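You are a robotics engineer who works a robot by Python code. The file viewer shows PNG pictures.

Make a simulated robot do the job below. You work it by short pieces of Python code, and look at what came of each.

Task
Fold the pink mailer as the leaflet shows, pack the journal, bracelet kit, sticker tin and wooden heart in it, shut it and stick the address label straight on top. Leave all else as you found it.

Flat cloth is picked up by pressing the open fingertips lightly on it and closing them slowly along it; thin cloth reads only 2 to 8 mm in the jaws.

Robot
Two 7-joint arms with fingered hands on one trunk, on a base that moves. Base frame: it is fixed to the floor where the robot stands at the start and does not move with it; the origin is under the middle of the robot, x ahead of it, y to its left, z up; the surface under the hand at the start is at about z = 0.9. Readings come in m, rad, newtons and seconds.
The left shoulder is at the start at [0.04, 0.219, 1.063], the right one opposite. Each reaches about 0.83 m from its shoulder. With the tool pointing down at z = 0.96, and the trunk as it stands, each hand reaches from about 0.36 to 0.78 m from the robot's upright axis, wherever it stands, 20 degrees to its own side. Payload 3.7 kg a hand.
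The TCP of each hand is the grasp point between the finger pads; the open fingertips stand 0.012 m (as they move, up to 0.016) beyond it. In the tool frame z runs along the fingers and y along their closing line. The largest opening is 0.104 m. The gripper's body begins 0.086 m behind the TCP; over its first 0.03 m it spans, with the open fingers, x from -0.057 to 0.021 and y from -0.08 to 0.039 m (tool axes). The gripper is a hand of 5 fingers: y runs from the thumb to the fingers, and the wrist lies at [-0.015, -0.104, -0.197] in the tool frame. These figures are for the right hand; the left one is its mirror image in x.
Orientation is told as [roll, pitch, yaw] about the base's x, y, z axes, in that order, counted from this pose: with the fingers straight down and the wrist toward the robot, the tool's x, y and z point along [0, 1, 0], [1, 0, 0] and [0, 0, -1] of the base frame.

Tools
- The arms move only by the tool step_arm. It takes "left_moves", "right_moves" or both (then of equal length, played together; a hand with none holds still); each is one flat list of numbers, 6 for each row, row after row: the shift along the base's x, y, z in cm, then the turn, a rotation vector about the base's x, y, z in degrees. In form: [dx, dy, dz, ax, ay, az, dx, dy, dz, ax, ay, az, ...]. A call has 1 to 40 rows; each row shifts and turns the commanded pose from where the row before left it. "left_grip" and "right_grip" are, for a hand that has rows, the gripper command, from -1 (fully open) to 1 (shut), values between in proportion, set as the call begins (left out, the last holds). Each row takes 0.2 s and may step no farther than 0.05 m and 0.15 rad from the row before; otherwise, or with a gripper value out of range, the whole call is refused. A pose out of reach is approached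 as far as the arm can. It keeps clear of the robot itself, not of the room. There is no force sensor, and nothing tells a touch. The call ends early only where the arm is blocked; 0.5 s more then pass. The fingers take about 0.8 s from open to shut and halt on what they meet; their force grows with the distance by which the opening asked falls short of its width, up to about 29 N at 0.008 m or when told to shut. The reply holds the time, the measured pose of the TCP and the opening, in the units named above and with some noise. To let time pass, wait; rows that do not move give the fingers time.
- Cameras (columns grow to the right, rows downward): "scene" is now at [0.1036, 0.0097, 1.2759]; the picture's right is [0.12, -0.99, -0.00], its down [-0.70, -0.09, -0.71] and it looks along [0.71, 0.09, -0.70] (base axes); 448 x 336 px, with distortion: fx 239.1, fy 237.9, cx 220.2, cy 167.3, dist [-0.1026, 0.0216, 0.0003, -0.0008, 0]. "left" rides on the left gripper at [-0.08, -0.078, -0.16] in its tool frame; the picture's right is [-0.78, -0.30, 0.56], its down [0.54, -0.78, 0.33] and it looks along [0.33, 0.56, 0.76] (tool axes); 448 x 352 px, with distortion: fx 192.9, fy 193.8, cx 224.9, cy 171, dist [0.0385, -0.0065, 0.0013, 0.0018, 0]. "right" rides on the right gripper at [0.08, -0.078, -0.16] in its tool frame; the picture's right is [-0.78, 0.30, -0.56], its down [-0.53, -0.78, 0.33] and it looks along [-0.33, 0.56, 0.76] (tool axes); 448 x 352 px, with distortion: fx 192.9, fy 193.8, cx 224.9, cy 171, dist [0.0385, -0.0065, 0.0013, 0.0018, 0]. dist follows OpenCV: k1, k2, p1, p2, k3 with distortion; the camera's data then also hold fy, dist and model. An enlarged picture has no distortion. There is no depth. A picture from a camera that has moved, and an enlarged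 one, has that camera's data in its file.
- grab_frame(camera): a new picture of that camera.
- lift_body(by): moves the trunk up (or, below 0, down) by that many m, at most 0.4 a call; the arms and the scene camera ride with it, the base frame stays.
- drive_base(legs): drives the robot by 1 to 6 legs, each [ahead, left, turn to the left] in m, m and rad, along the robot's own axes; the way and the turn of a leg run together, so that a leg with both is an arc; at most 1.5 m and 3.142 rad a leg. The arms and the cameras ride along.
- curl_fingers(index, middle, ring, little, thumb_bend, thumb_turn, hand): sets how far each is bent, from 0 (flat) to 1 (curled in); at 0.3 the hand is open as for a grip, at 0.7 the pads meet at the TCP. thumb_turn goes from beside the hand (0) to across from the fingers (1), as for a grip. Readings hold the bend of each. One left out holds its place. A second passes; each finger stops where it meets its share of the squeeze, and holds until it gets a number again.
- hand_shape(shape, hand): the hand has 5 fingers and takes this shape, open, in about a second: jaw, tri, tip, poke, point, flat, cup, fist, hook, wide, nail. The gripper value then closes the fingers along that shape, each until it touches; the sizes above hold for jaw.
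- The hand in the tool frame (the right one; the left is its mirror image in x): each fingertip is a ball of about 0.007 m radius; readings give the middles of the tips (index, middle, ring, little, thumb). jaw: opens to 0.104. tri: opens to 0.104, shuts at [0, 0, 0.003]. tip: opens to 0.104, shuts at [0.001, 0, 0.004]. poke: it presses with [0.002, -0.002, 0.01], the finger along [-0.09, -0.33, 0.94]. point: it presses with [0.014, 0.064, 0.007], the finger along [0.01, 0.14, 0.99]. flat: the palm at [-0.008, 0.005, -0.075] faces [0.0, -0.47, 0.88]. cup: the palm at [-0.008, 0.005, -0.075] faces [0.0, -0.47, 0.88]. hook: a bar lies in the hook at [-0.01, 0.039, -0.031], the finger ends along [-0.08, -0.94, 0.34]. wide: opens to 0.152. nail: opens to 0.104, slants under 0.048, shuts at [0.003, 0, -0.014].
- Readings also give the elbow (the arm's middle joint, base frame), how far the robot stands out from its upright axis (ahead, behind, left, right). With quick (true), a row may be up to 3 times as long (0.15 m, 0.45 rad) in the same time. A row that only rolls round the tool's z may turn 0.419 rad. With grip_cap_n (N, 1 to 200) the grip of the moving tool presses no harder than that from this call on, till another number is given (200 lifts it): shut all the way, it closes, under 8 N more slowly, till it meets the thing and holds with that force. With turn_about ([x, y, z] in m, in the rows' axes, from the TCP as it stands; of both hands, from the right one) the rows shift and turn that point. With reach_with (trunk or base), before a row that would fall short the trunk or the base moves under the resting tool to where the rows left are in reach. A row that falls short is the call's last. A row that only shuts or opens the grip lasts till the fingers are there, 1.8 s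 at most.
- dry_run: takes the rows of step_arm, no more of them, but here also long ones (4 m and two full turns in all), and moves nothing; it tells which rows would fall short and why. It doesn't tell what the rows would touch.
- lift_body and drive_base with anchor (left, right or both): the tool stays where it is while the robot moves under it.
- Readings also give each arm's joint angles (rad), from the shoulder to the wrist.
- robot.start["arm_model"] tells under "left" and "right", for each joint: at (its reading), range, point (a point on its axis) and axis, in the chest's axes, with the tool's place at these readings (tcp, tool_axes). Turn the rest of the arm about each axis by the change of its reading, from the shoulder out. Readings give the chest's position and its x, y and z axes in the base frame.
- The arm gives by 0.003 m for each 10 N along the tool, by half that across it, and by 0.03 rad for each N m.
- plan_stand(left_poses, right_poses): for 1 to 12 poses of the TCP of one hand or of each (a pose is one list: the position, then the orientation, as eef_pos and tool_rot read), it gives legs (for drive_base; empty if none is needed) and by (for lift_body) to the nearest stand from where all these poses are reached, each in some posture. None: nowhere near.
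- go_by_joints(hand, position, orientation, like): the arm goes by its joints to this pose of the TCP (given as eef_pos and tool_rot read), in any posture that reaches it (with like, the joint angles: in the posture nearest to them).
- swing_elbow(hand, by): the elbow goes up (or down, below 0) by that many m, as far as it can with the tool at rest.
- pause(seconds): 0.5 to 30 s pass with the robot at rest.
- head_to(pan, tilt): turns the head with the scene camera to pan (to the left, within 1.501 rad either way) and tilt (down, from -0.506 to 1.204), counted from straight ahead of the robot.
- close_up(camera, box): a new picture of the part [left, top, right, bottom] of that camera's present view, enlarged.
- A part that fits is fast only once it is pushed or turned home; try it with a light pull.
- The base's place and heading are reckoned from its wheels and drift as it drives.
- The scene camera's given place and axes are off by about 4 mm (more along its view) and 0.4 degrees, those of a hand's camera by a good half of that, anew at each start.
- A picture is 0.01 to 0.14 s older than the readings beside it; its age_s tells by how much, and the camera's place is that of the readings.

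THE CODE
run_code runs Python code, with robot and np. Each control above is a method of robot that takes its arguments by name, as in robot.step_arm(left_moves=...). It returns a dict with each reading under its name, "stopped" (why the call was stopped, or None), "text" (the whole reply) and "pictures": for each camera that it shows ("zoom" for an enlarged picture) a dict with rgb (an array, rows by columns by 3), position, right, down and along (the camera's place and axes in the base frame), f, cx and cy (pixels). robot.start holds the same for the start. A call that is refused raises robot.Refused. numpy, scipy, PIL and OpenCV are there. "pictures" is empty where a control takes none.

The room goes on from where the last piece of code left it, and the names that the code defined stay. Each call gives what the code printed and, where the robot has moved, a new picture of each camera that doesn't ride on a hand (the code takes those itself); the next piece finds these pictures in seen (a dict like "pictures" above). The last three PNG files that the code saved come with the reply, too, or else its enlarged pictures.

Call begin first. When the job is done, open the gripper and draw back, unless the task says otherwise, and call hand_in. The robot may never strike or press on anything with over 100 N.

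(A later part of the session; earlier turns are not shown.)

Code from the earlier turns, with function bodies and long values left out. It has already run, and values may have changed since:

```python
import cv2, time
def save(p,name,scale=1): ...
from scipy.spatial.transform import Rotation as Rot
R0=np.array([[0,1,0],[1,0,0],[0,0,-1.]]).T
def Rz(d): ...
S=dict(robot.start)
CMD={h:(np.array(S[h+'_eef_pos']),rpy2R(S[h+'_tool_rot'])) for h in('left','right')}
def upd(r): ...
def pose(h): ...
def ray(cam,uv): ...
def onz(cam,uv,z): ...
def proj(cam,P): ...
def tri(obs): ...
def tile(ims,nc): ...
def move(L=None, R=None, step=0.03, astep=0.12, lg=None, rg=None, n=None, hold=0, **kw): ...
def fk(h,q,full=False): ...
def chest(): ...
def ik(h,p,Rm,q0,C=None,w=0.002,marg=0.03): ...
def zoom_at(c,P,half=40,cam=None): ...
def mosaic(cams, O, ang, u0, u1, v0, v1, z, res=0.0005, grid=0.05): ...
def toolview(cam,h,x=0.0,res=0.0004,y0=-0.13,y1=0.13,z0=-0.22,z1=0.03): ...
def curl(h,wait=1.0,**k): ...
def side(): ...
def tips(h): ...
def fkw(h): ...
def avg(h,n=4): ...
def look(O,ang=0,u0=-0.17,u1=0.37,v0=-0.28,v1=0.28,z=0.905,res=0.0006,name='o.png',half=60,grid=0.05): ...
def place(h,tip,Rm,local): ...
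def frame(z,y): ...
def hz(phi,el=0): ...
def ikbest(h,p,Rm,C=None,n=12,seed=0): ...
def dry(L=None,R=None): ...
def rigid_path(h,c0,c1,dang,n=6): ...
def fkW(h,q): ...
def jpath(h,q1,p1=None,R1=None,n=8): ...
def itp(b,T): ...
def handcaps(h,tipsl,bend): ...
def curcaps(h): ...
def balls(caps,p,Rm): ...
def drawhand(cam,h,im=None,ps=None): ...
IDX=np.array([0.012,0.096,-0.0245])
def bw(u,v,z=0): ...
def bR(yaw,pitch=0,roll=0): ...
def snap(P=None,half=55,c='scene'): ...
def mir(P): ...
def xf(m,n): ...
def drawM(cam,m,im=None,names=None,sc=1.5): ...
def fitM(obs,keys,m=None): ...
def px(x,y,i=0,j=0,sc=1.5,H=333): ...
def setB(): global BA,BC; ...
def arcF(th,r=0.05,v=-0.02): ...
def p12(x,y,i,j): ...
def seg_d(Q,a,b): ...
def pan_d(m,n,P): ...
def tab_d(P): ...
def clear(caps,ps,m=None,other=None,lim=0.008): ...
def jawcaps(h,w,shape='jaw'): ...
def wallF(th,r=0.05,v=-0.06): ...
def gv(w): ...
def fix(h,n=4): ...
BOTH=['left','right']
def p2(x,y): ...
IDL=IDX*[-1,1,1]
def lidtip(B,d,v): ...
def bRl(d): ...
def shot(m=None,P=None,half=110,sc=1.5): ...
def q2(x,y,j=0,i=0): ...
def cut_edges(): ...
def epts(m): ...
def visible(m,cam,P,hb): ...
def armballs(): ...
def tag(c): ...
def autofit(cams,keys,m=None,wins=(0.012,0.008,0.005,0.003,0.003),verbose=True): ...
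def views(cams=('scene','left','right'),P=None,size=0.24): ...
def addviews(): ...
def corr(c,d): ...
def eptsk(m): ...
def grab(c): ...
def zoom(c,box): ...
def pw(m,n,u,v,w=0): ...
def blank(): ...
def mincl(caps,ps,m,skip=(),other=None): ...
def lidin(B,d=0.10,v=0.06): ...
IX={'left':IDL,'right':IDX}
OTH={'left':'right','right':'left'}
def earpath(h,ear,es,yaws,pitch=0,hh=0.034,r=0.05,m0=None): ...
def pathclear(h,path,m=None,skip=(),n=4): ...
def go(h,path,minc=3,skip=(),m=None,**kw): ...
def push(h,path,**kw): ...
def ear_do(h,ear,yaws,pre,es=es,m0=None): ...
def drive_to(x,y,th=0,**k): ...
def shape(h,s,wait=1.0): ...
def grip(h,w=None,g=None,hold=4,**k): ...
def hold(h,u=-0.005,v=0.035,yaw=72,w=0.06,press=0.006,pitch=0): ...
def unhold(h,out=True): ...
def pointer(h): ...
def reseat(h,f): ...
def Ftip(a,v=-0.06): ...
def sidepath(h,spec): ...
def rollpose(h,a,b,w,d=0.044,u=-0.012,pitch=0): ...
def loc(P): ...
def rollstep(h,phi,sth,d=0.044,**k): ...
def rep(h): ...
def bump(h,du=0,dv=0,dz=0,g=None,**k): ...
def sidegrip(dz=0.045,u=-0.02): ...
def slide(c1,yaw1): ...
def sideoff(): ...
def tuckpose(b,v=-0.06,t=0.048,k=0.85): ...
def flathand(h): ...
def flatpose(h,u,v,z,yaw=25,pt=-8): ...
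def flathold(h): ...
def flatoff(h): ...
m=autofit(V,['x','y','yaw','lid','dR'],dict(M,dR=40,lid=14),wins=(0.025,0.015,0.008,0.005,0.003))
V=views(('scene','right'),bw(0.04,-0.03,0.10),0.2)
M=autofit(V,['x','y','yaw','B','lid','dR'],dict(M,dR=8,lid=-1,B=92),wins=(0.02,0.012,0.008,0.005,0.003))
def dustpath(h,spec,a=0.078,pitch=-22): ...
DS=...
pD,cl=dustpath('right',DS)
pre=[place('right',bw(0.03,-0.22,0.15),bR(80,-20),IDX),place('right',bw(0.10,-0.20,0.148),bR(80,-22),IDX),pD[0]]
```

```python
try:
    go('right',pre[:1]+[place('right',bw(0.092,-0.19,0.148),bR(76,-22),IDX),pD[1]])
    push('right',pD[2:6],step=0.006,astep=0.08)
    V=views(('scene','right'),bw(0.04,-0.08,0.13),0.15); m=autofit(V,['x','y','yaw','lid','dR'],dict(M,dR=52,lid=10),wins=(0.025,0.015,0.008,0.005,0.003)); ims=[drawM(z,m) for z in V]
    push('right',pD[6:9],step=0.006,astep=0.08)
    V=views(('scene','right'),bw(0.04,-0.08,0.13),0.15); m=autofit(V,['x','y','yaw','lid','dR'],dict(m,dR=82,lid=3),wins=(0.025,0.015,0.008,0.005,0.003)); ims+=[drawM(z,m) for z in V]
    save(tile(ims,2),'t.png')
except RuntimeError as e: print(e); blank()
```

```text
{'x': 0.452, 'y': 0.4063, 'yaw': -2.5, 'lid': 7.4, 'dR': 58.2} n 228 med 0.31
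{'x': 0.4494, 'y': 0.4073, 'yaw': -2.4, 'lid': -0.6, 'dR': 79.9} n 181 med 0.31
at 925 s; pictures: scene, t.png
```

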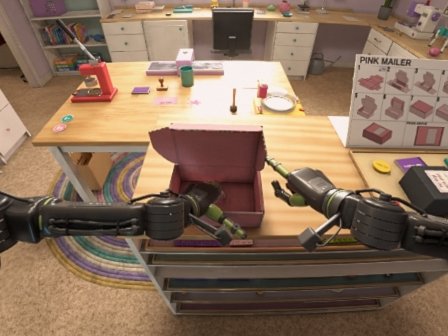

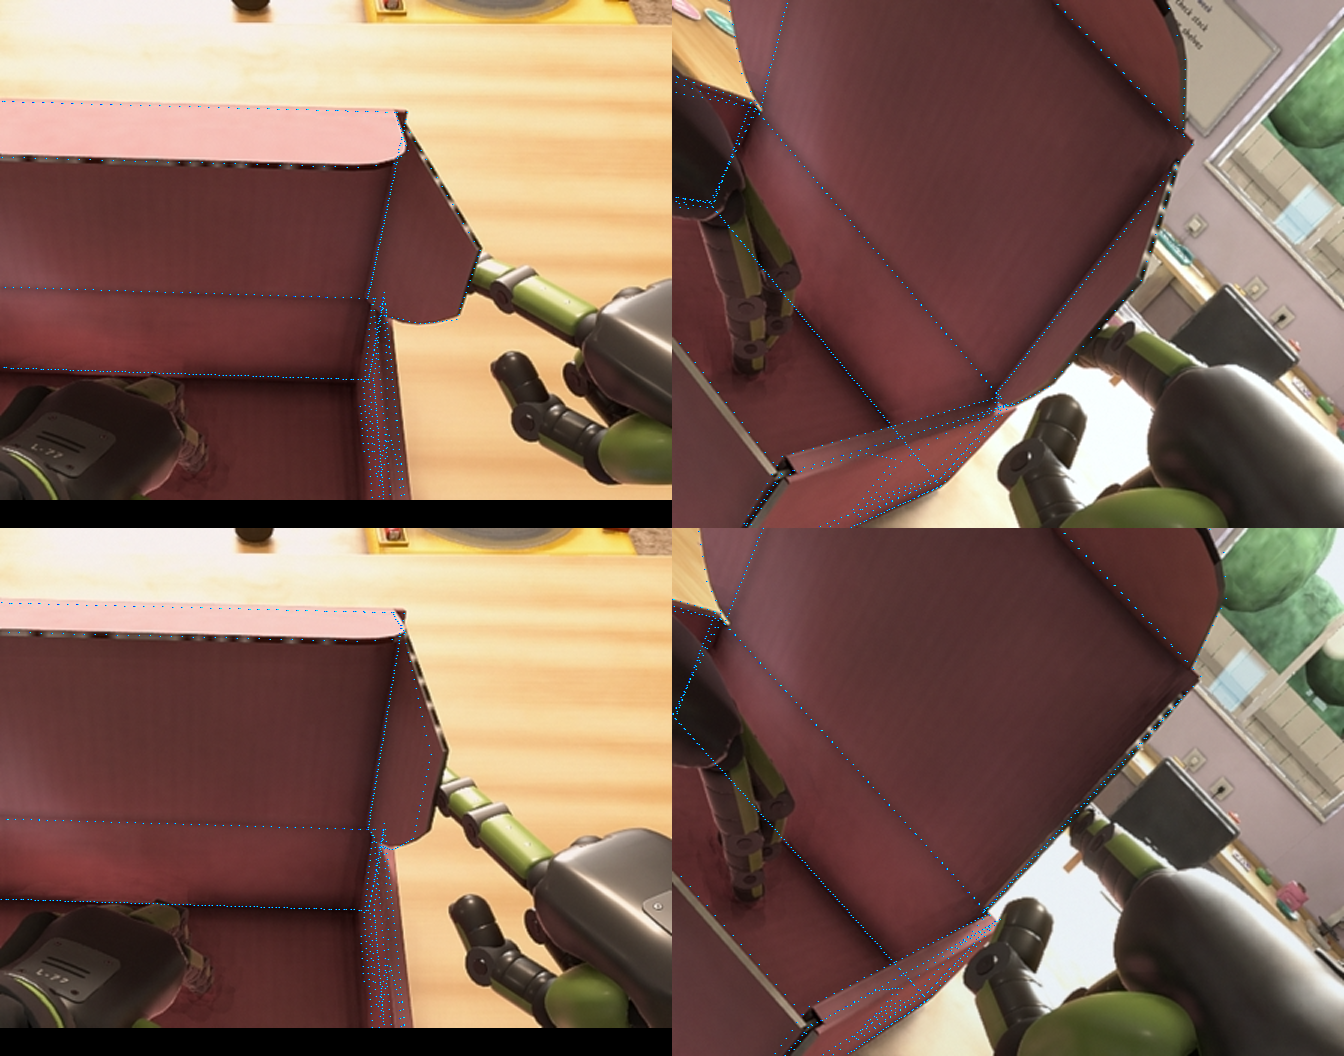

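```python
pD2,cl=dustpath('right',[(94,3,28,0.042),(101,3,30,0.042)]); print(cl)
push('right',pD2,step=0.005)
V=views(('scene','right'),bw(0.04,-0.08,0.13),0.15); m=autofit(V,['lid','dR'],dict(M,dR=92,lid=-1),wins=(0.015,0.008,0.005,0.003)); ims=[drawM(z,m) for z in V]
pD3,cl=dustpath('right',[(85,3,28,0.042),(70,3,28,0.042),(50,3,30,0.042)]); push('right',pD3,step=0.008)
push('right',[(CMD['right'][0]+[-0.03,-0.06,0.0],None)],step=0.02)
V=views(('scene','right'),bw(0.04,-0.05,0.12),0.18); M=autofit(V,['x','y','yaw','B','lid','dR'],dict(M,dR=65,lid=-1),wins=(0.015,0.008,0.005,0.003)); setB(); ims+=[drawM(z,M) for z in V]
save(tile(ims,2),'t.png')
```

```text
[(30, None), (30, 'lid:t0')]
{'lid': -4.4, 'dR': 101.3} n 164 med 0.55
{'x': 0.4506, 'y': 0.4074, 'yaw': -2.6, 'B': 93.3, 'lid': -2.4, 'dR': 70.6} n 346 med 0.4
at 933 s; pictures: scene, t.png
```

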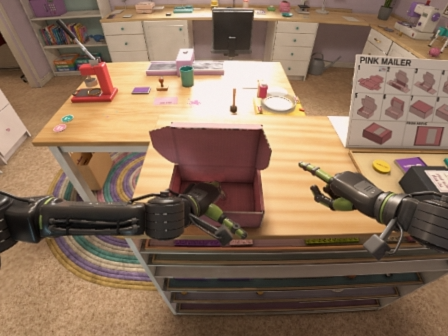

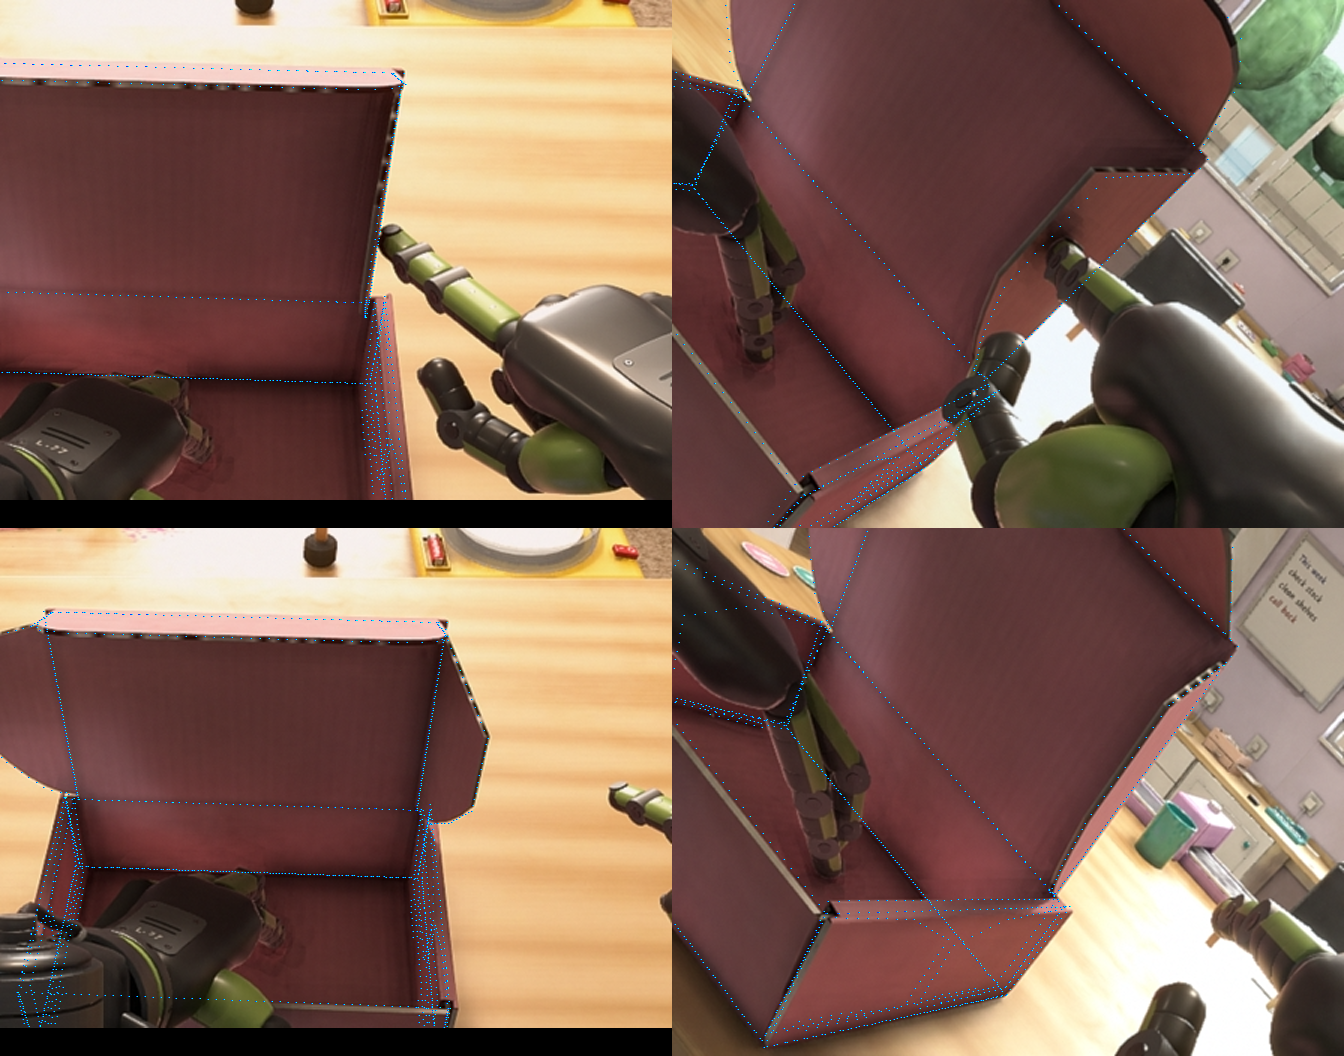

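```python
try:
    go('right',[(bw(-0.04,-0.25,0.16),bR(55))]); flatoff('left'); fix(BOTH,3)
    flathand('right'); pointer('left')
    V=views(P=bw(0.03,0,0.12)); M=autofit(V,['x','y','yaw','B','lid','tuck','dL','dR']); setB()
    flathold('right'); bump('right',dz=-0.009,step=0.003)
    DS=[(-14,0,80,0.03),(5,3,72,0.03),(15,9,62,0.03),(27,14,50,0.03),(40,15,38,0.03),(52,12,30,0.032),(64,9,26,0.036),(75,6,26,0.04),(85,3,26,0.042),(95,2,28,0.042)]
    pD,cl=dustpath('left',DS); print(cl)
    go('left',[place('left',bw(0.03,0.22,0.15),bR(-78,-20),IDL),place('left',bw(0.098,0.195,0.148),bR(-80,-22),IDL),pD[0]])
    push('left',pD[1:6],step=0.006,astep=0.08)
    V=views(('scene','left'),bw(0.04,0.08,0.13),0.15); m=autofit(V,['x','y','yaw','lid','dL'],dict(M,dL=50,lid=9),wins=(0.025,0.015,0.008,0.005,0.003)); ims=[drawM(z,m) for z in V]
    save(tile(ims,2),'t.png')
except RuntimeError as e: print(e); blank()
```

```text
fix left [-0.7  0.6 -0.1]
fix right [2.  0.7 1.1]
[[-0.012, 0.0959, -0.0249], [0.0099, -0.0187, -0.0436], [0.0229, -0.0202, -0.0508], [0.04, -0.0228, -0.0502], [-0.0328, 0.0381, -0.0417]]
{'x': 0.4499, 'y': 0.4066, 'yaw': -2.3, 'B': 93.3, 'lid': -3.1, 'tuck': 63.5, 'dL': -0.8, 'dR': 71.8} n 801 med 0.44
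clearance (-7, 'dR:t3', 0)
at 953 s; pictures: scene, b.png
```

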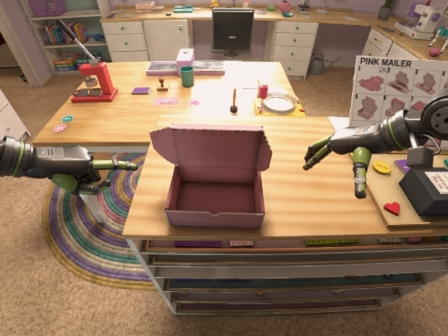

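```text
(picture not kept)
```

```python
def flathold(h):
    go(h,[flatpose(h,-0.05,0.15,0.13,50),flatpose(h,-0.03,0.03,0.11,38),flatpose(h,0.01,0.0,0.09),flatpose(h,0.015,0.0,0.02)],skip=('base','tab')); push(h,flatpose(h,0.015,0.0,0.001),step=0.004)
def flatoff(h):
    push(h,flatpose(h,0.015,0.0,0.02),step=0.01); go(h,[flatpose(h,0.005,0.0,0.09),flatpose(h,-0.04,0.03,0.115,40),flatpose(h,-0.06,0.2,0.15,55)],skip=('base','tab'))
try:
    flathold('right'); bump('right',dz=-0.009,step=0.003)
    DS=[(-14,0,80,0.03),(5,3,72,0.03),(15,9,62,0.03),(27,14,50,0.03),(40,15,38,0.03),(52,12,30,0.032),(64,9,26,0.036),(75,6,26,0.04),(85,3,26,0.042),(95,2,28,0.042)]
    pD,cl=dustpath('left',DS); print(cl)
    go('left',[place('left',bw(0.03,0.22,0.15),bR(-78,-20),IDL),place('left',bw(0.098,0.195,0.148),bR(-80,-22),IDL),pD[0]])
    push('left',pD[1:6],step=0.006,astep=0.08)
    V=views(('scene','left'),bw(0.04,0.08,0.13),0.15); m=autofit(V,['x','y','yaw','lid','dL'],dict(M,dL=50,lid=9),wins=(0.025,0.015,0.008,0.005,0.003)); ims=[drawM(z,m) for z in V]
    save(tile(ims,2),'t.png')
except RuntimeError as e: print(e); blank()
```

```text
err right [-1.5 -0.2  5.7] 1.5
  err right [ 0.3  1.  11.1] 2.7
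w 0.1575 idx [0.0059 0.0162 0.0057] mid [0.0175 0.002  0.0081] th [-0.1443  0.0564  0.079 ] err [ 0.3  1.  11.1]
[(14, 'dL:t4'), (21, 'dL:t4'), (23, 'dL:t4'), (24, 'lid:t0'), (24, 'lid:t0'), (25, 'dL:t4'), (30, 'lid:t0'), (30, None), (30, None), (30, None)]
{'x': 0.4507, 'y': 0.4071, 'yaw': -2.5, 'lid': 7.5, 'dL': 51.2} n 218 med 0.39
at 968 s; pictures: scene, t.png
```

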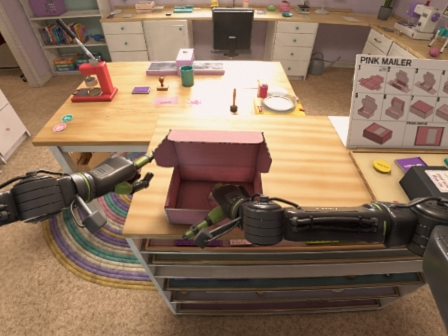

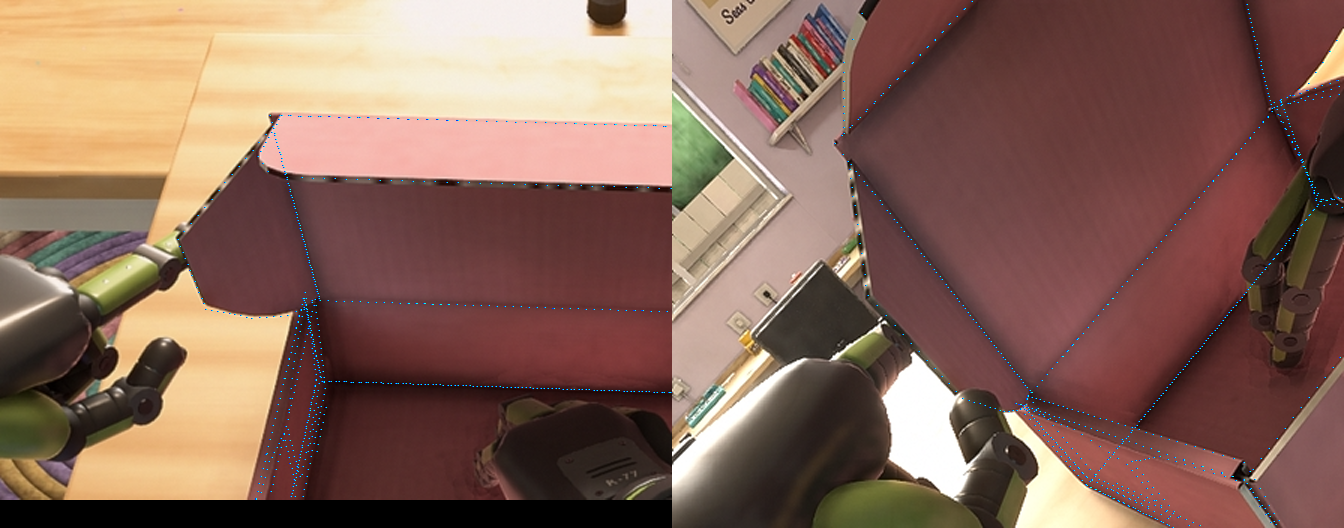

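```python
push('left',pD[6:],step=0.006,astep=0.08)
V=views(('scene','left'),bw(0.04,0.08,0.13),0.15); m=autofit(V,['lid','dL'],dict(M,dL=90,lid=-2),wins=(0.025,0.015,0.008,0.005,0.003))
pD3,cl=dustpath('left',[(85,3,28,0.042),(70,3,28,0.042),(50,3,30,0.042)]); push('left',pD3,step=0.008)
push('left',[(CMD['left'][0]+[-0.03,0.06,0.0],None)],step=0.02); M['dL']=66
go('left',[(bw(-0.04,0.25,0.16),bR(-55))]); flatoff('right'); fix(BOTH,3)
V=views(P=bw(0.03,0,0.12)); M=autofit(V,['x','y','yaw','B','F','lid','tuck','dL','dR']); setB()
save(tile([drawM(z,M,sc=1) for z in V],3),'t.png')
```

```text
{'lid': -2.0, 'dL': 92.4} n 160 med 0.6
fix left [ 1.3 -3.7  0.2]
fix right [-0.6 -1.  -2.4]
{'x': 0.4508, 'y': 0.4072, 'yaw': -2.5, 'B': 92.4, 'F': 89.7, 'lid': -0.2, 'tuck': 63.3, 'dL': 67.9, 'dR': 71.4} n 817 med 0.51
at 982 s; pictures: scene, t.png
```

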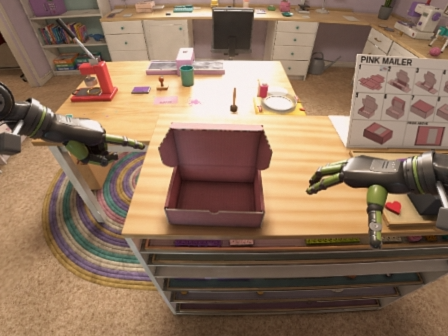

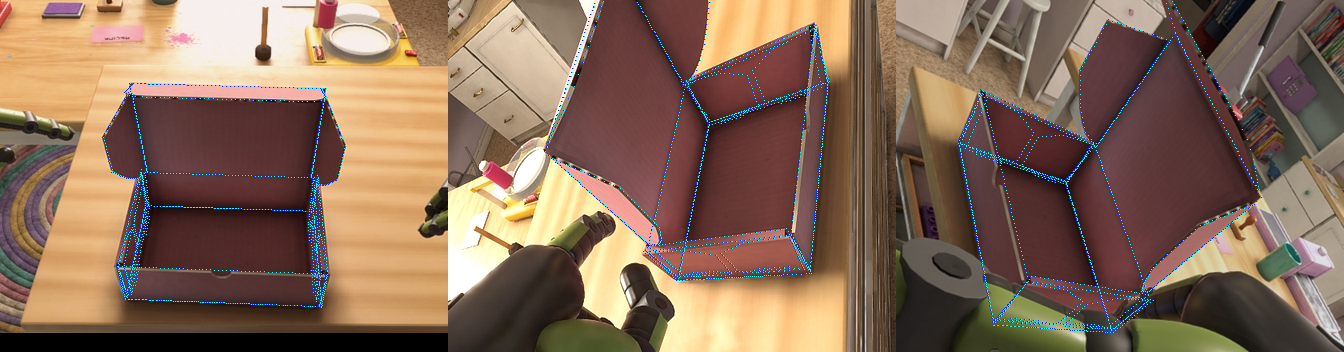

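```python
def park(hs=BOTH,z=1.13,f=0.33,s=0.33):
    bx,by,bh=S['robot x, y, heading']; Rb=Rz(np.degrees(bh)); a={}
    for h in hs:
        sg=1 if h=='left' else -1; a['L' if sg>0 else 'R']=(np.array([bx,by,0])+Rb@[f,sg*s,z],Rb@Rz(-sg*35)@R0)
    if dry(**a): move(**a)
    else: raise RuntimeError('park')
park(); shape('right','jaw',0.5); shape('left','jaw',0.5)
drive_to(-0.03,-0.12,0); upd(robot.head_to(pan=-0.15,tilt=0.9))
cT=grab('scene'); zT=zoom_at('scene',[0.53,-0.26,0.91],110,cT); save(zT,'z.png',2)
cams=look((0.53,-0.26),0,-0.2,0.2,-0.28,0.28,z=0.918,res=0.0006)
```

```text
every row is in reach
fix left [  -0.7 -525.8    0.1]
fix right [   2.5 -528.9    2.6]
[-0.0284, -0.1316, 0.002]
at 995 s; pictures: scene, z.png, o.png
```

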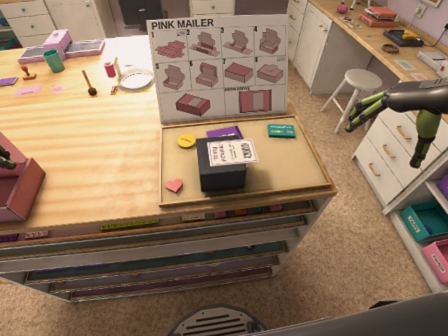

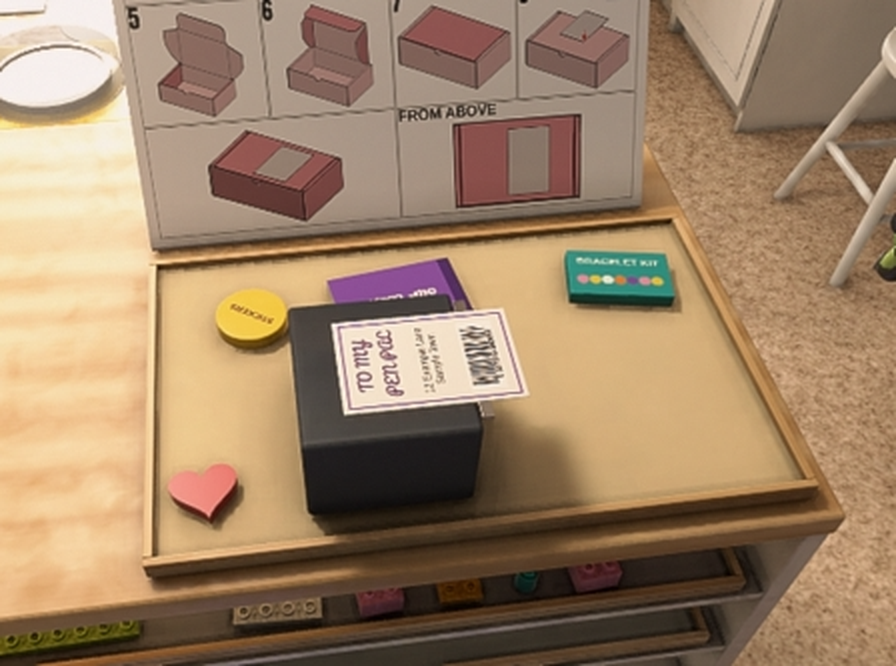

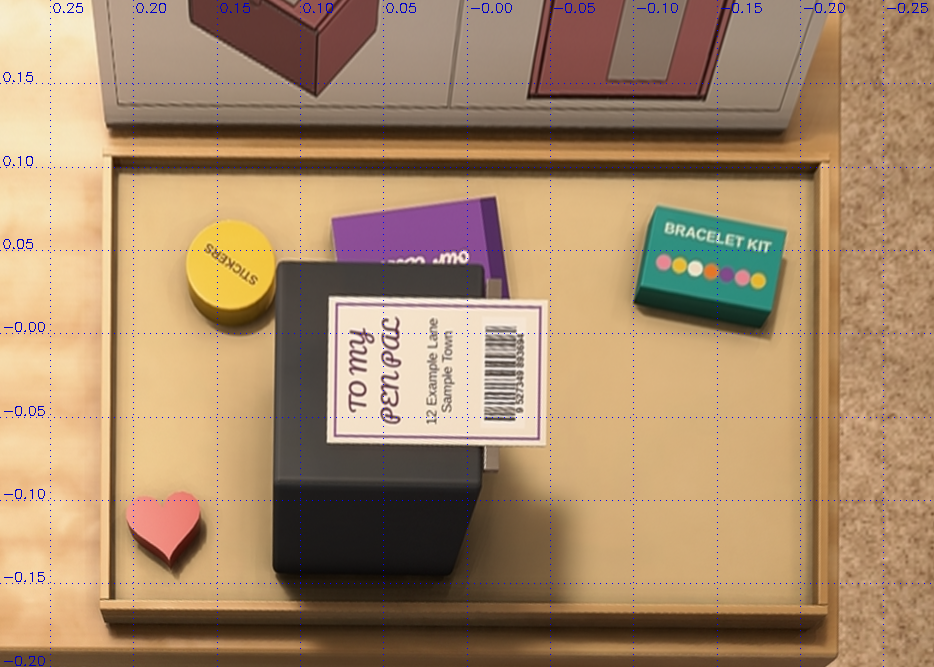

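```python
pr=([0.52,-0.40,1.10],Rz(55)@R0); pl=([0.52,0.02,1.12],Rz(-60)@R0)
if dry(L=pl,R=pr): move(L=pl,R=pr)
fix(BOTH,3)
gR=grab('right'); gL=grab('left')
zR=zoom_at('right',[0.53,-0.22,0.93],105,gR); zL=zoom_at('left',[0.51,-0.16,0.93],110,gL); zS=zoom_at('scene',[0.50,-0.19,0.93],70)
save(zR,'zr.png',2); save(zL,'zl.png',2); save(zS,'zs.png',2)
```

```text
every row is in reach
fix left [ 1.2 -0.7 -0.2]
fix right [-1.4  0.2 -0.8]
at 1002 s; pictures: scene, zr.png, zl.png, zs.png
```

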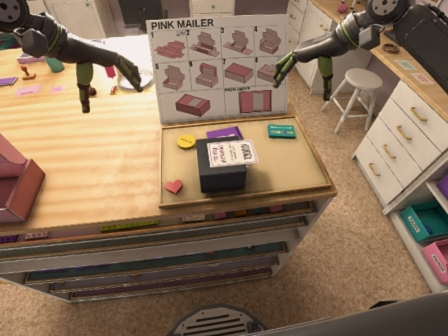

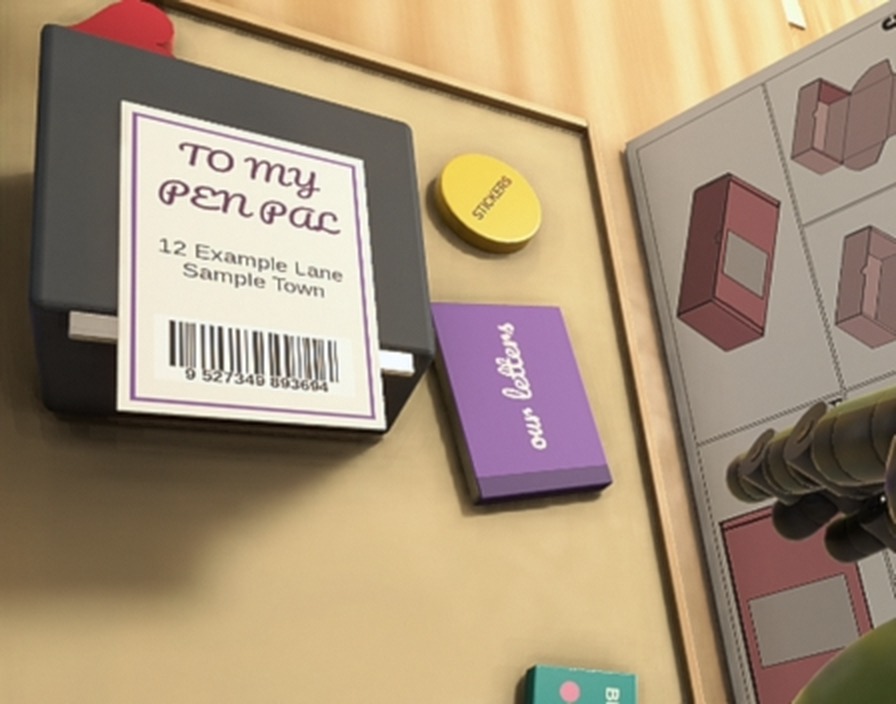

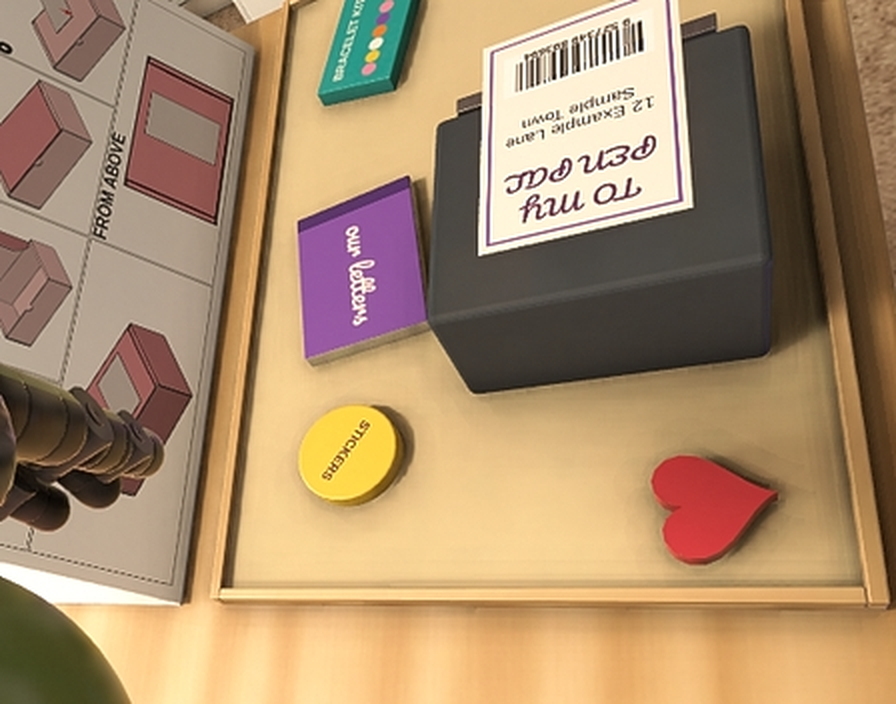

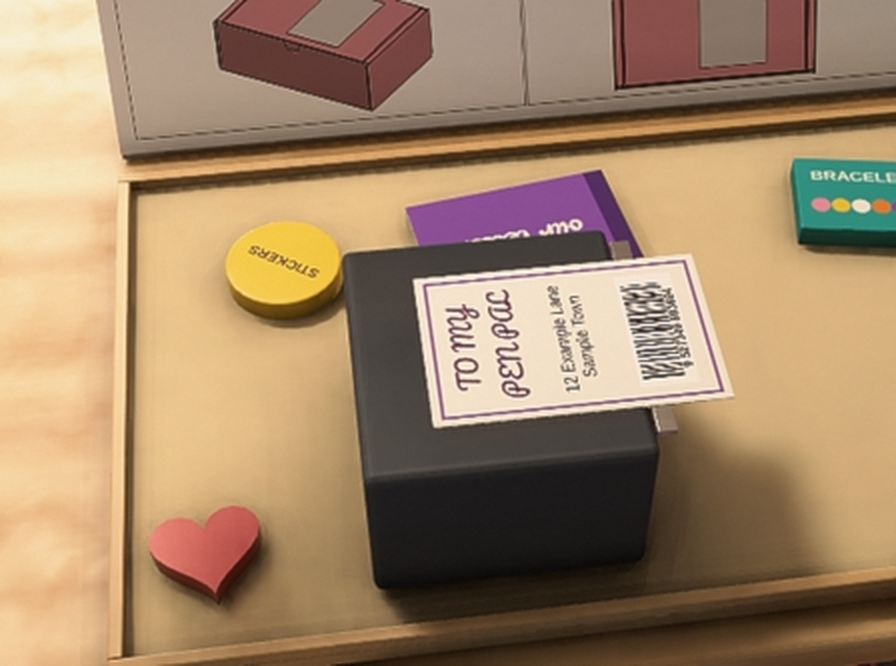

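```python
def T3(nm,*o):
    P,e=tri([(c,p2(*q)) for c,q in o]); print(nm,P,e); return P
J=[T3('j far-left',(zR,(560,306)),(zL,(306,358)),(zS,(406,207))),T3('j far-right',(zR,(612,482)),(zL,(297,222)),(zS,(601,169))),T3('j near-right',(zR,(479,499)),(zL,(408,176)))]
print('j near-left',onz(zL,p2(427,321),J[0][2]))
TIN=T3('tin',(zR,(490,198)),(zL,(349,452)),(zS,(283,263)))
T3('heart tip',(zL,(777,495)),(zS,(217,590))); T3('heart cleft',(zL,(679,507)),(zS,(203,522)))
LB=[T3('label near-left',(zR,(121,101)),(zL,(693,208)),(zS,(433,428))),T3('label far-left',(zR,(363,160)),(zL,(478,255)),(zS,(413,280))),T3('label far-right',(zR,(385,428)),(zL,(483,48)),(zS,(690,254))),T3('label near-right',(zR,(117,410)),(zS,(734,398)))]
T3('disp far-left top',(zR,(411,124)),(zL,(430,322)),(zS,(344,255))); T3('disp near-left top',(zR,(44,27)),(zL,(772,256)),(zS,(364,477)))
T3('bar near',(zR,(69,313)),(zL,(716,13)),(zS,(678,429)))
T3('kit far-left',(zR,(634,676)),(zL,(319,91)),(zS,(794,158)))
T3('tray far-left in',(zR,(585,128)),(zL,(222,590)),(zS,(131,183)))
print('disp bottom',onz(zS,[p2(378,587),p2(643,560)],0.906),onz(zL,[p2(476,392),p2(768,355)],0.906))
T3('disp near-left bottom',(zL,(768,355)),(zS,(378,587)))
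for z in (0.918,0.922): print(z,'kit',onz(zT,[p2(566,251),p2(665,253),p2(676,297),p2(572,294)],z))
print('tin',onz(zS,[p2(225,263),p2(341,263),p2(283,221),p2(283,305)],TIN[2]))
print('heart',onz(zL,[p2(652,478),p2(682,456),p2(730,462),p2(777,495),p2(733,540),p2(695,563),p2(662,537)],0.917))
blank()
```

```text
j far-left [ 0.5979 -0.1789  0.9196] [np.float64(0.0005), np.float64(0.0004), np.float64(0.0001)]
j far-right [ 0.6116 -0.2767  0.9187] [np.float64(0.0004), np.float64(0.0004), np.float64(0.0005)]
j near-right [ 0.543  -0.2862  0.918 ] [np.float64(0.0006), np.float64(0.0006)]
j near-left [[ 0.5295 -0.1873  0.9196]]
tin [ 0.569  -0.1184  0.9185] [np.float64(0.0003), np.float64(0.0006), np.float64(0.0006)]
heart tip [ 0.3941 -0.0813  0.919 ] [np.float64(0.0011), np.float64(0.0011)]
heart cleft [ 0.4255 -0.0774  0.9217] [np.float64(0.0007), np.float64(0.0007)]
label near-left [ 0.4119 -0.1715  0.9842] [np.float64(0.0002), np.float64(0.0002), np.float64(0.0001)]
label far-left [ 0.4877 -0.1727  0.9846] [np.float64(0.0003), np.float64(0.0002), np.float64(0.0003)]
label far-right [ 0.486  -0.286   0.9848] [np.float64(0.0001), np.float64(0.0005), np.float64(0.0004)]
label near-right [ 0.4102 -0.2851  0.9839] [np.float64(0.0001), np.float64(0.0001)]
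disp far-left top [ 0.5085 -0.1464  0.9819] [np.float64(0.0009), np.float64(0.0005), np.float64(0.0004)]
disp near-left top [ 0.3919 -0.1453  0.9828] [np.float64(0.0018), np.float64(0.0013), np.float64(0.0023)]
bar near [ 0.3981 -0.2582  0.9869] [np.float64(0.0022), np.float64(0.0009), np.float64(0.0026)]
kit far-left [ 0.6037 -0.3734  0.9209] [np.float64(0.0005), np.float64(0.0004), np.float64(0.0006)]
tray far-left in [ 0.6394 -0.0465  0.9136] [np.float64(0.0007), np.float64(0.0006), np.float64(0.0009)]
disp bottom [[ 0.3953 -0.1447  0.906 ]
 [ 0.3925 -0.2531  0.906 ]] [[ 0.508  -0.1491  0.906 ]
 [ 0.3905 -0.147   0.906 ]]
disp near-left bottom [ 0.3911 -0.1443  0.912 ] [np.float64(0.0005), np.float64(0.0005)]
0.918 kit [[ 0.6058 -0.3734  0.918 ]
 [ 0.5921 -0.4516  0.918 ]
 [ 0.5426 -0.4432  0.918 ]
 [ 0.5572 -0.3647  0.918 ]]
0.922 kit [[ 0.6015 -0.3715  0.922 ]
 [ 0.588  -0.4491  0.922 ]
 [ 0.5388 -0.4408  0.922 ]
 [ 0.5533 -0.3629  0.922 ]]
tin [[ 0.5737 -0.0915  0.9185]
 [ 0.566  -0.145   0.9185]
 [ 0.5978 -0.1199  0.9185]
 [ 0.5433 -0.1167  0.9185]]
heart [[ 0.434  -0.0917  0.917 ]
 [ 0.423  -0.1004  0.917 ]
 [ 0.4071 -0.0961  0.917 ]
 [ 0.3934 -0.081   0.917 ]
 [ 0.4085 -0.0635  0.917 ]
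 [ 0.4214 -0.0546  0.917 ]
 [ 0.4319 -0.0658  0.917 ]]
at 1002 s; pictures: b.png
```

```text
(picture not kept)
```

```python
park(z=1.14); drive_to(0.015,-0.27,0); upd(robot.head_to(pan=0,tilt=0.95))
shape('left','wide'); grip('left',g=-0.55,hold=5); print(S['left_grip_width'],S['left_fingertips'])
Jc=np.array([0.5705,-0.232]); Rj=Rz(8-90)@R0
pj=(np.r_[Jc-0.008*np.array([np.cos(0.14),np.sin(0.14)]),1.03],Rj)
if dry(L=[(pj[0]+[-0.03,0.05,0.08],Rj),pj,(pj[0]-[0,0,0.115],Rj)]): move(L=[(pj[0]+[-0.03,0.05,0.08],Rj),pj]); fix(['left'],3)
zL=zoom_at('left',[0.57,-0.23,0.92],90); zS=zoom_at('scene',[0.56,-0.28,0.92],95)
def mark(z,Ps,sc=2,col=(255,0,0)):
    im=cv2.resize(z['rgb'],None,fx=sc,fy=sc,interpolation=cv2.INTER_CUBIC)
    for u,v in (proj(z,Ps)+0.5)*sc-0.5: cv2.drawMarker(im,(int(round(u)),int(round(v))),col,0,9,1)
    return im
KP=np.array([[0.5979,-0.1789,0.919],[0.6116,-0.2767,0.919],[0.543,-0.2862,0.919],[0.5295,-0.1873,0.919],[0.6037,-0.3734,0.921],[0.589,-0.450,0.921],[0.540,-0.441,0.921],[0.554,-0.363,0.921]]+LB)
save(mark(zL,KP),'zl.png'); save(mark(zS,KP),'zs.png')
```

```text
every row is in reach
fix left [  42.6 -137.2    0.2]
fix right [  46.3 -136.7   -1.2]
[0.0141, -0.2665, 0.004]
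0.1179 [[-0.006, 0.0653, -0.0012], [0.0111, 0.0654, 0.0], [0.0276, 0.067, -0.0036], [0.0432, 0.0636, -0.0242], [0.0, -0.0663, -0.0015]]
every row is in reach
fix left [-0.6 -0.7 -0.2]
at 1021 s; pictures: scene, zl.png, zs.png
```

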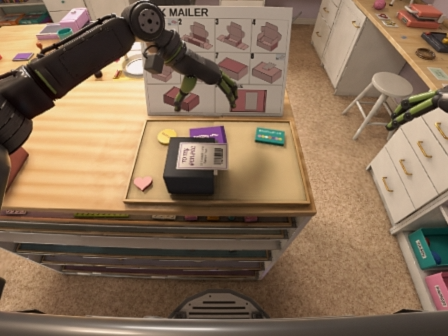

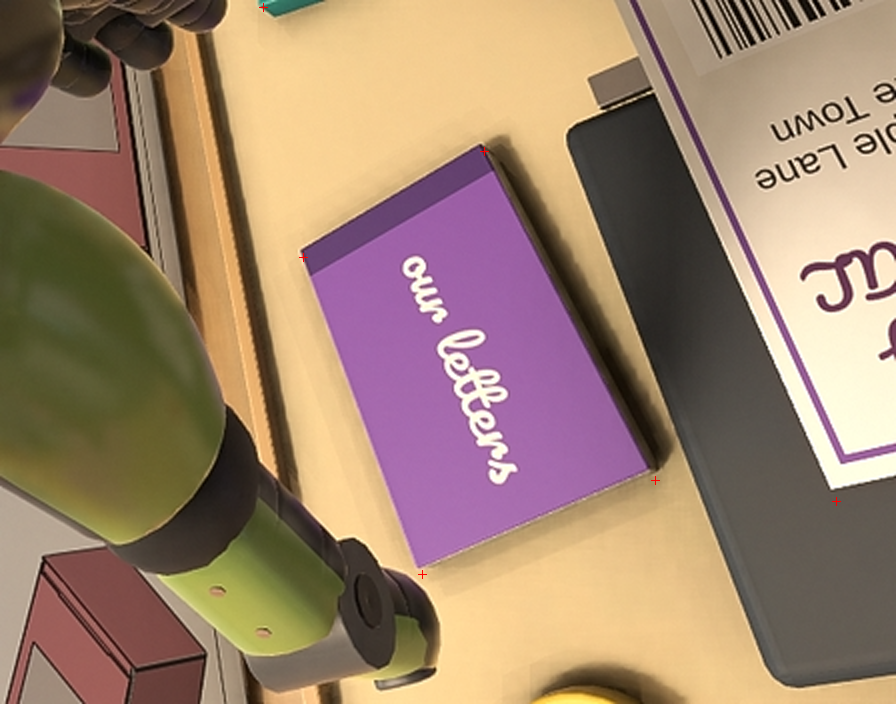

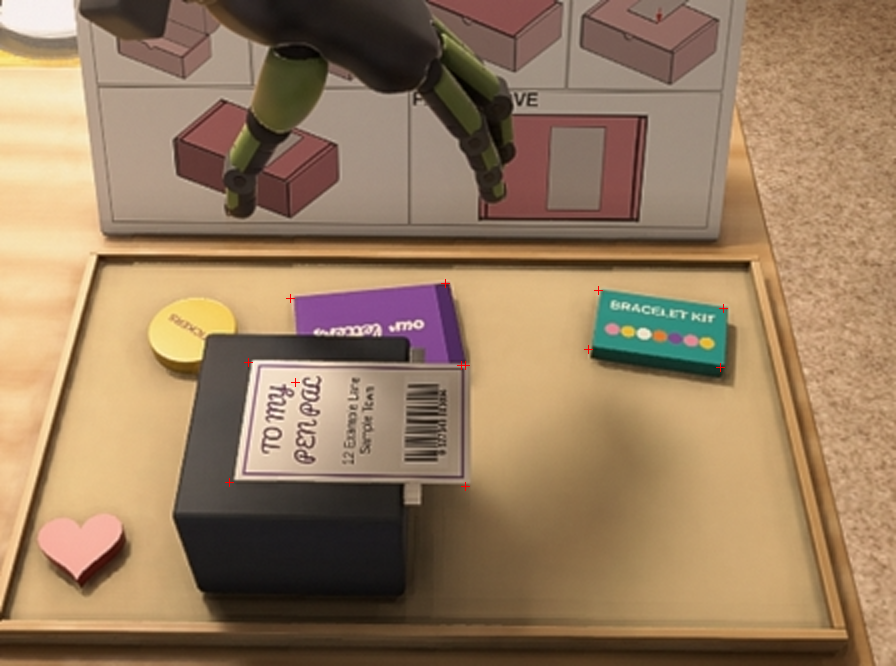

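```python
DY=-0.0025
grip('left',g=-0.47,hold=4); print(S['left_grip_width'],S['left_fingertips'])
p=pj[0]+[0,DY,0]
move(L=([p[0],p[1],0.935],Rj),step=0.015); z1=zoom_at('left',[0.57,-0.235,0.92],120)
move(L=([p[0],p[1],0.918],Rj),step=0.004); print(tips('left'),pose('left')[0]-CMD['left'][0])
grip('left',g=1,hold=5,grip_cap_n=15); print(S['left_grip_width'],tips('left'),pose('left')[0]-CMD['left'][0])
move(L=([p[0],p[1],0.945],Rj),step=0.006); z2=zoom_at('left',[0.57,-0.235,0.94],120); print(S['left_grip_width'])
save(tile([z1['rgb'],z2['rgb']],2),'t.png',1.5)
```

```text
0.111 [[-0.0057, 0.0621, 0.0011], [0.0114, 0.0635, 0.003], [0.0269, 0.064, -0.0022], [0.0429, 0.0609, -0.0221], [0.0008, -0.0627, 0.0004]]
[[ 0.565  -0.2974  0.9182]
 [ 0.5822 -0.2964  0.9162]
 [ 0.5976 -0.2948  0.9214]
 [ 0.6131 -0.2894  0.9412]
 [ 0.5542 -0.1729  0.9185]] [-0.0005  0.0005  0.0011]
0.0936 [[ 0.5636 -0.2884  0.9154]
 [ 0.58   -0.2856  0.9162]
 [ 0.5968 -0.2843  0.9183]
 [ 0.6104 -0.2773  0.934 ]
 [ 0.5548 -0.1782  0.9182]] [-0.0005  0.0003  0.0022]
0.0936
at 1032 s; pictures: scene, t.png
```

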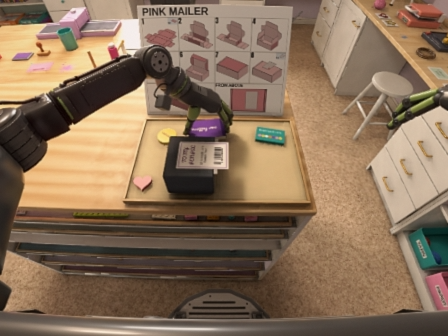

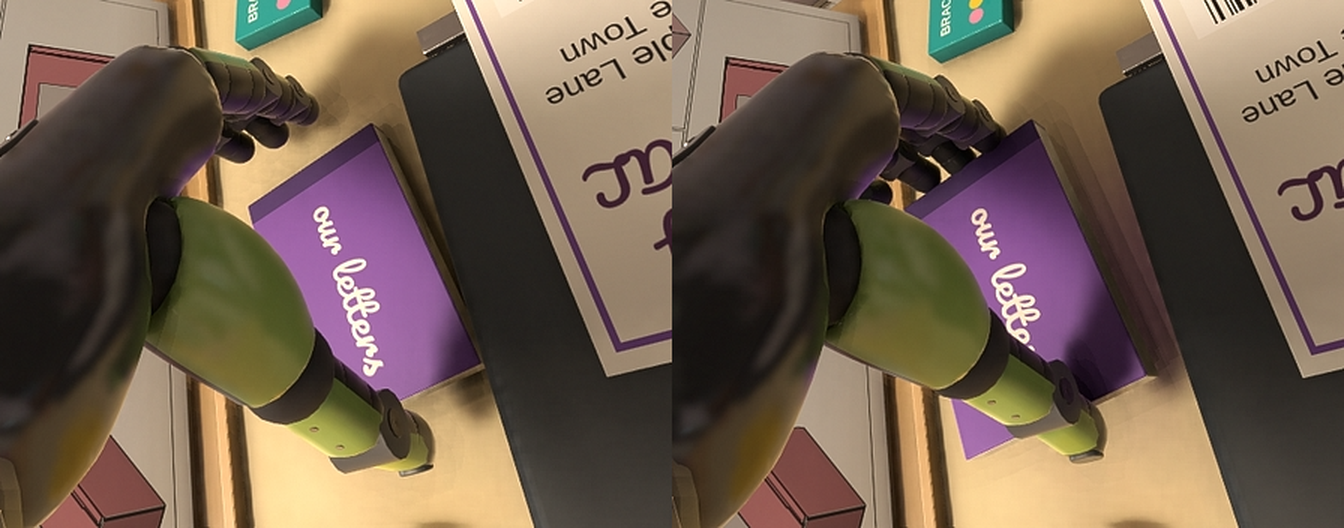

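```python
move(L=([p[0],p[1],1.03],Rj),step=0.012); print(S['left_grip_width'])
pl=[([0.50,-0.10,1.06],Rj),([0.36,0.03,1.08],Rz(-70)@R0)]
if dry(L=pl): move(L=pl,step=0.02,astep=0.06)
print(S['left_grip_width']); z1=zoom_at('scene',pose('left')[0],50)
Kc=np.array([0.5715,-0.4065+DY]); Rk=Rz(-10)@R0
pk=np.r_[Kc,0]+Rk@[0.009,0,0]
grip('right',0.068,hold=4)
pr=[(pk+[-0.05,0,1.06],Rk),(pk+[0,0,0.96],Rk)]
if dry(R=pr+[(pk+[0,0,0.917],Rk)]): move(R=pr); fix(['right'],3)
z2=zoom_at('right',np.r_[Kc,0.92],110); print(S['right_grip_width'])
save(tile([cv2.resize(z1['rgb'],None,fx=1.5,fy=1.5),mark(z2,KP+[0,DY,0],1.5)],2),'t.png')
```

```text
0.0949
every row is in reach
0.0945
every row is in reach
fix right [ 0.2  0.5 -0.8]
0.0692
at 1049 s; pictures: scene, t.png
```

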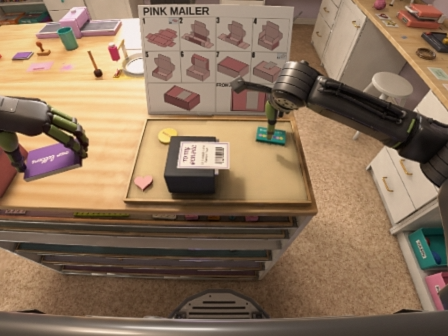

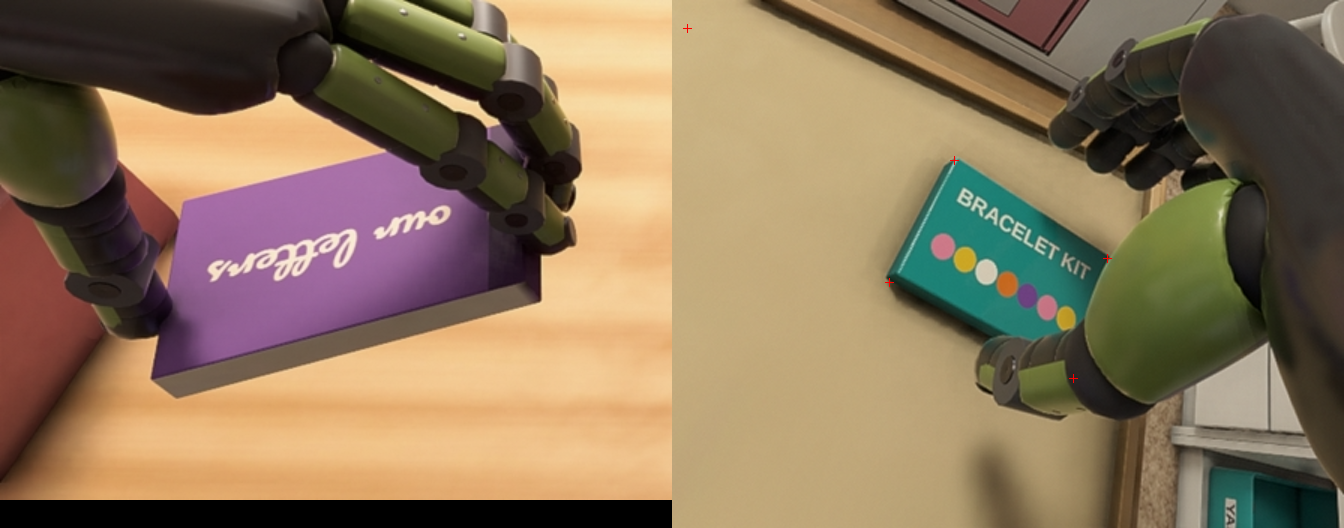

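```python
move(R=(pk+[0,0,0.93],Rk),step=0.01); move(R=(pk+[0,0,0.917],Rk),step=0.004); print(tips('right'),pose('right')[0]-CMD['right'][0])
grip('right',g=1,hold=5,grip_cap_n=15); print(S['right_grip_width'])
move(R=(pk+[0,0,0.95],Rk),step=0.008); z1=zoom_at('right',np.r_[Kc,0.95],110); print(S['right_grip_width'])
pr=[(pk+[0,0,1.04],Rk),([0.34,-0.55,1.09],Rz(20)@R0)]; pl=[([0.30,0.05,1.09],Rz(-70)@R0)]
if dry(R=pr): move(R=pr,step=0.02,astep=0.06)
if dry(L=pl): move(L=pl,step=0.02,astep=0.06)
print(S['left_grip_width'],S['right_grip_width']); save(z1,'z.png',1.5)
```

```text
err right [ 1.8 -0.6 12.7] 1.0
[[ 0.6157 -0.4018  0.9243]
 [ 0.6131 -0.4193  0.925 ]
 [ 0.6118 -0.4347  0.9284]
 [ 0.6103 -0.4505  0.9412]
 [ 0.533  -0.394   0.928 ]] [ 0.0018 -0.0006  0.0127]
0.0002
0.0002
every row is in reach
  err right [ 1.1 -2.4 -3.4] 0.3
every row is in reach
0.0975 0.0002
at 1063 s; pictures: scene, z.png
```

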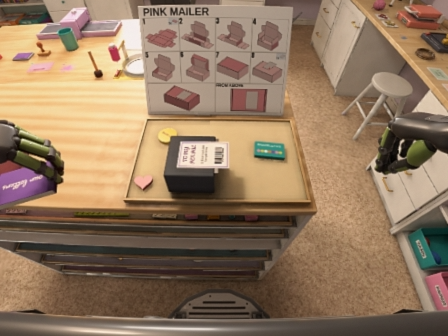

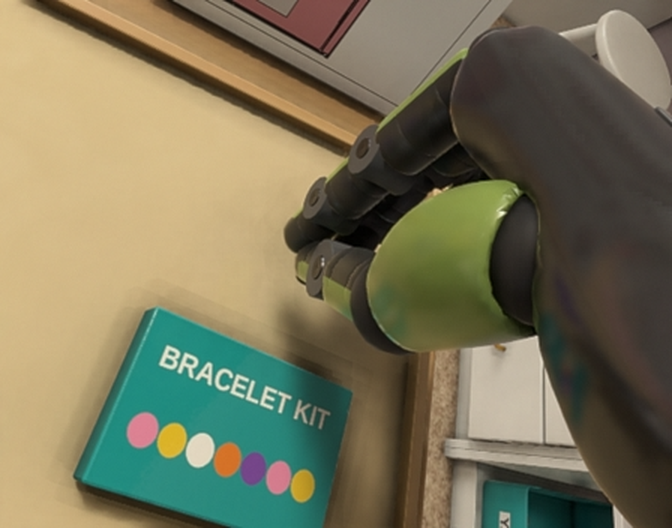

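```python
z1=zoom_at('scene',[0.52,-0.41,0.92],45); z2=zoom_at('left',pose('left')[0],130); z3=zoom_at('right',[0.52,-0.41,0.92],60)
save(tile([z1['rgb'],z3['rgb'],z2['rgb']],2),'t.png',1.5); print(S['left_fingertips'])
```

```text
[[-0.0057, 0.0501, 0.0041], [0.0112, 0.0509, 0.0037], [0.0282, 0.0511, 0.0018], [0.042, 0.0482, -0.014], [0.0002, -0.0591, 0.0025]]
at 1063 s; pictures: t.png
```

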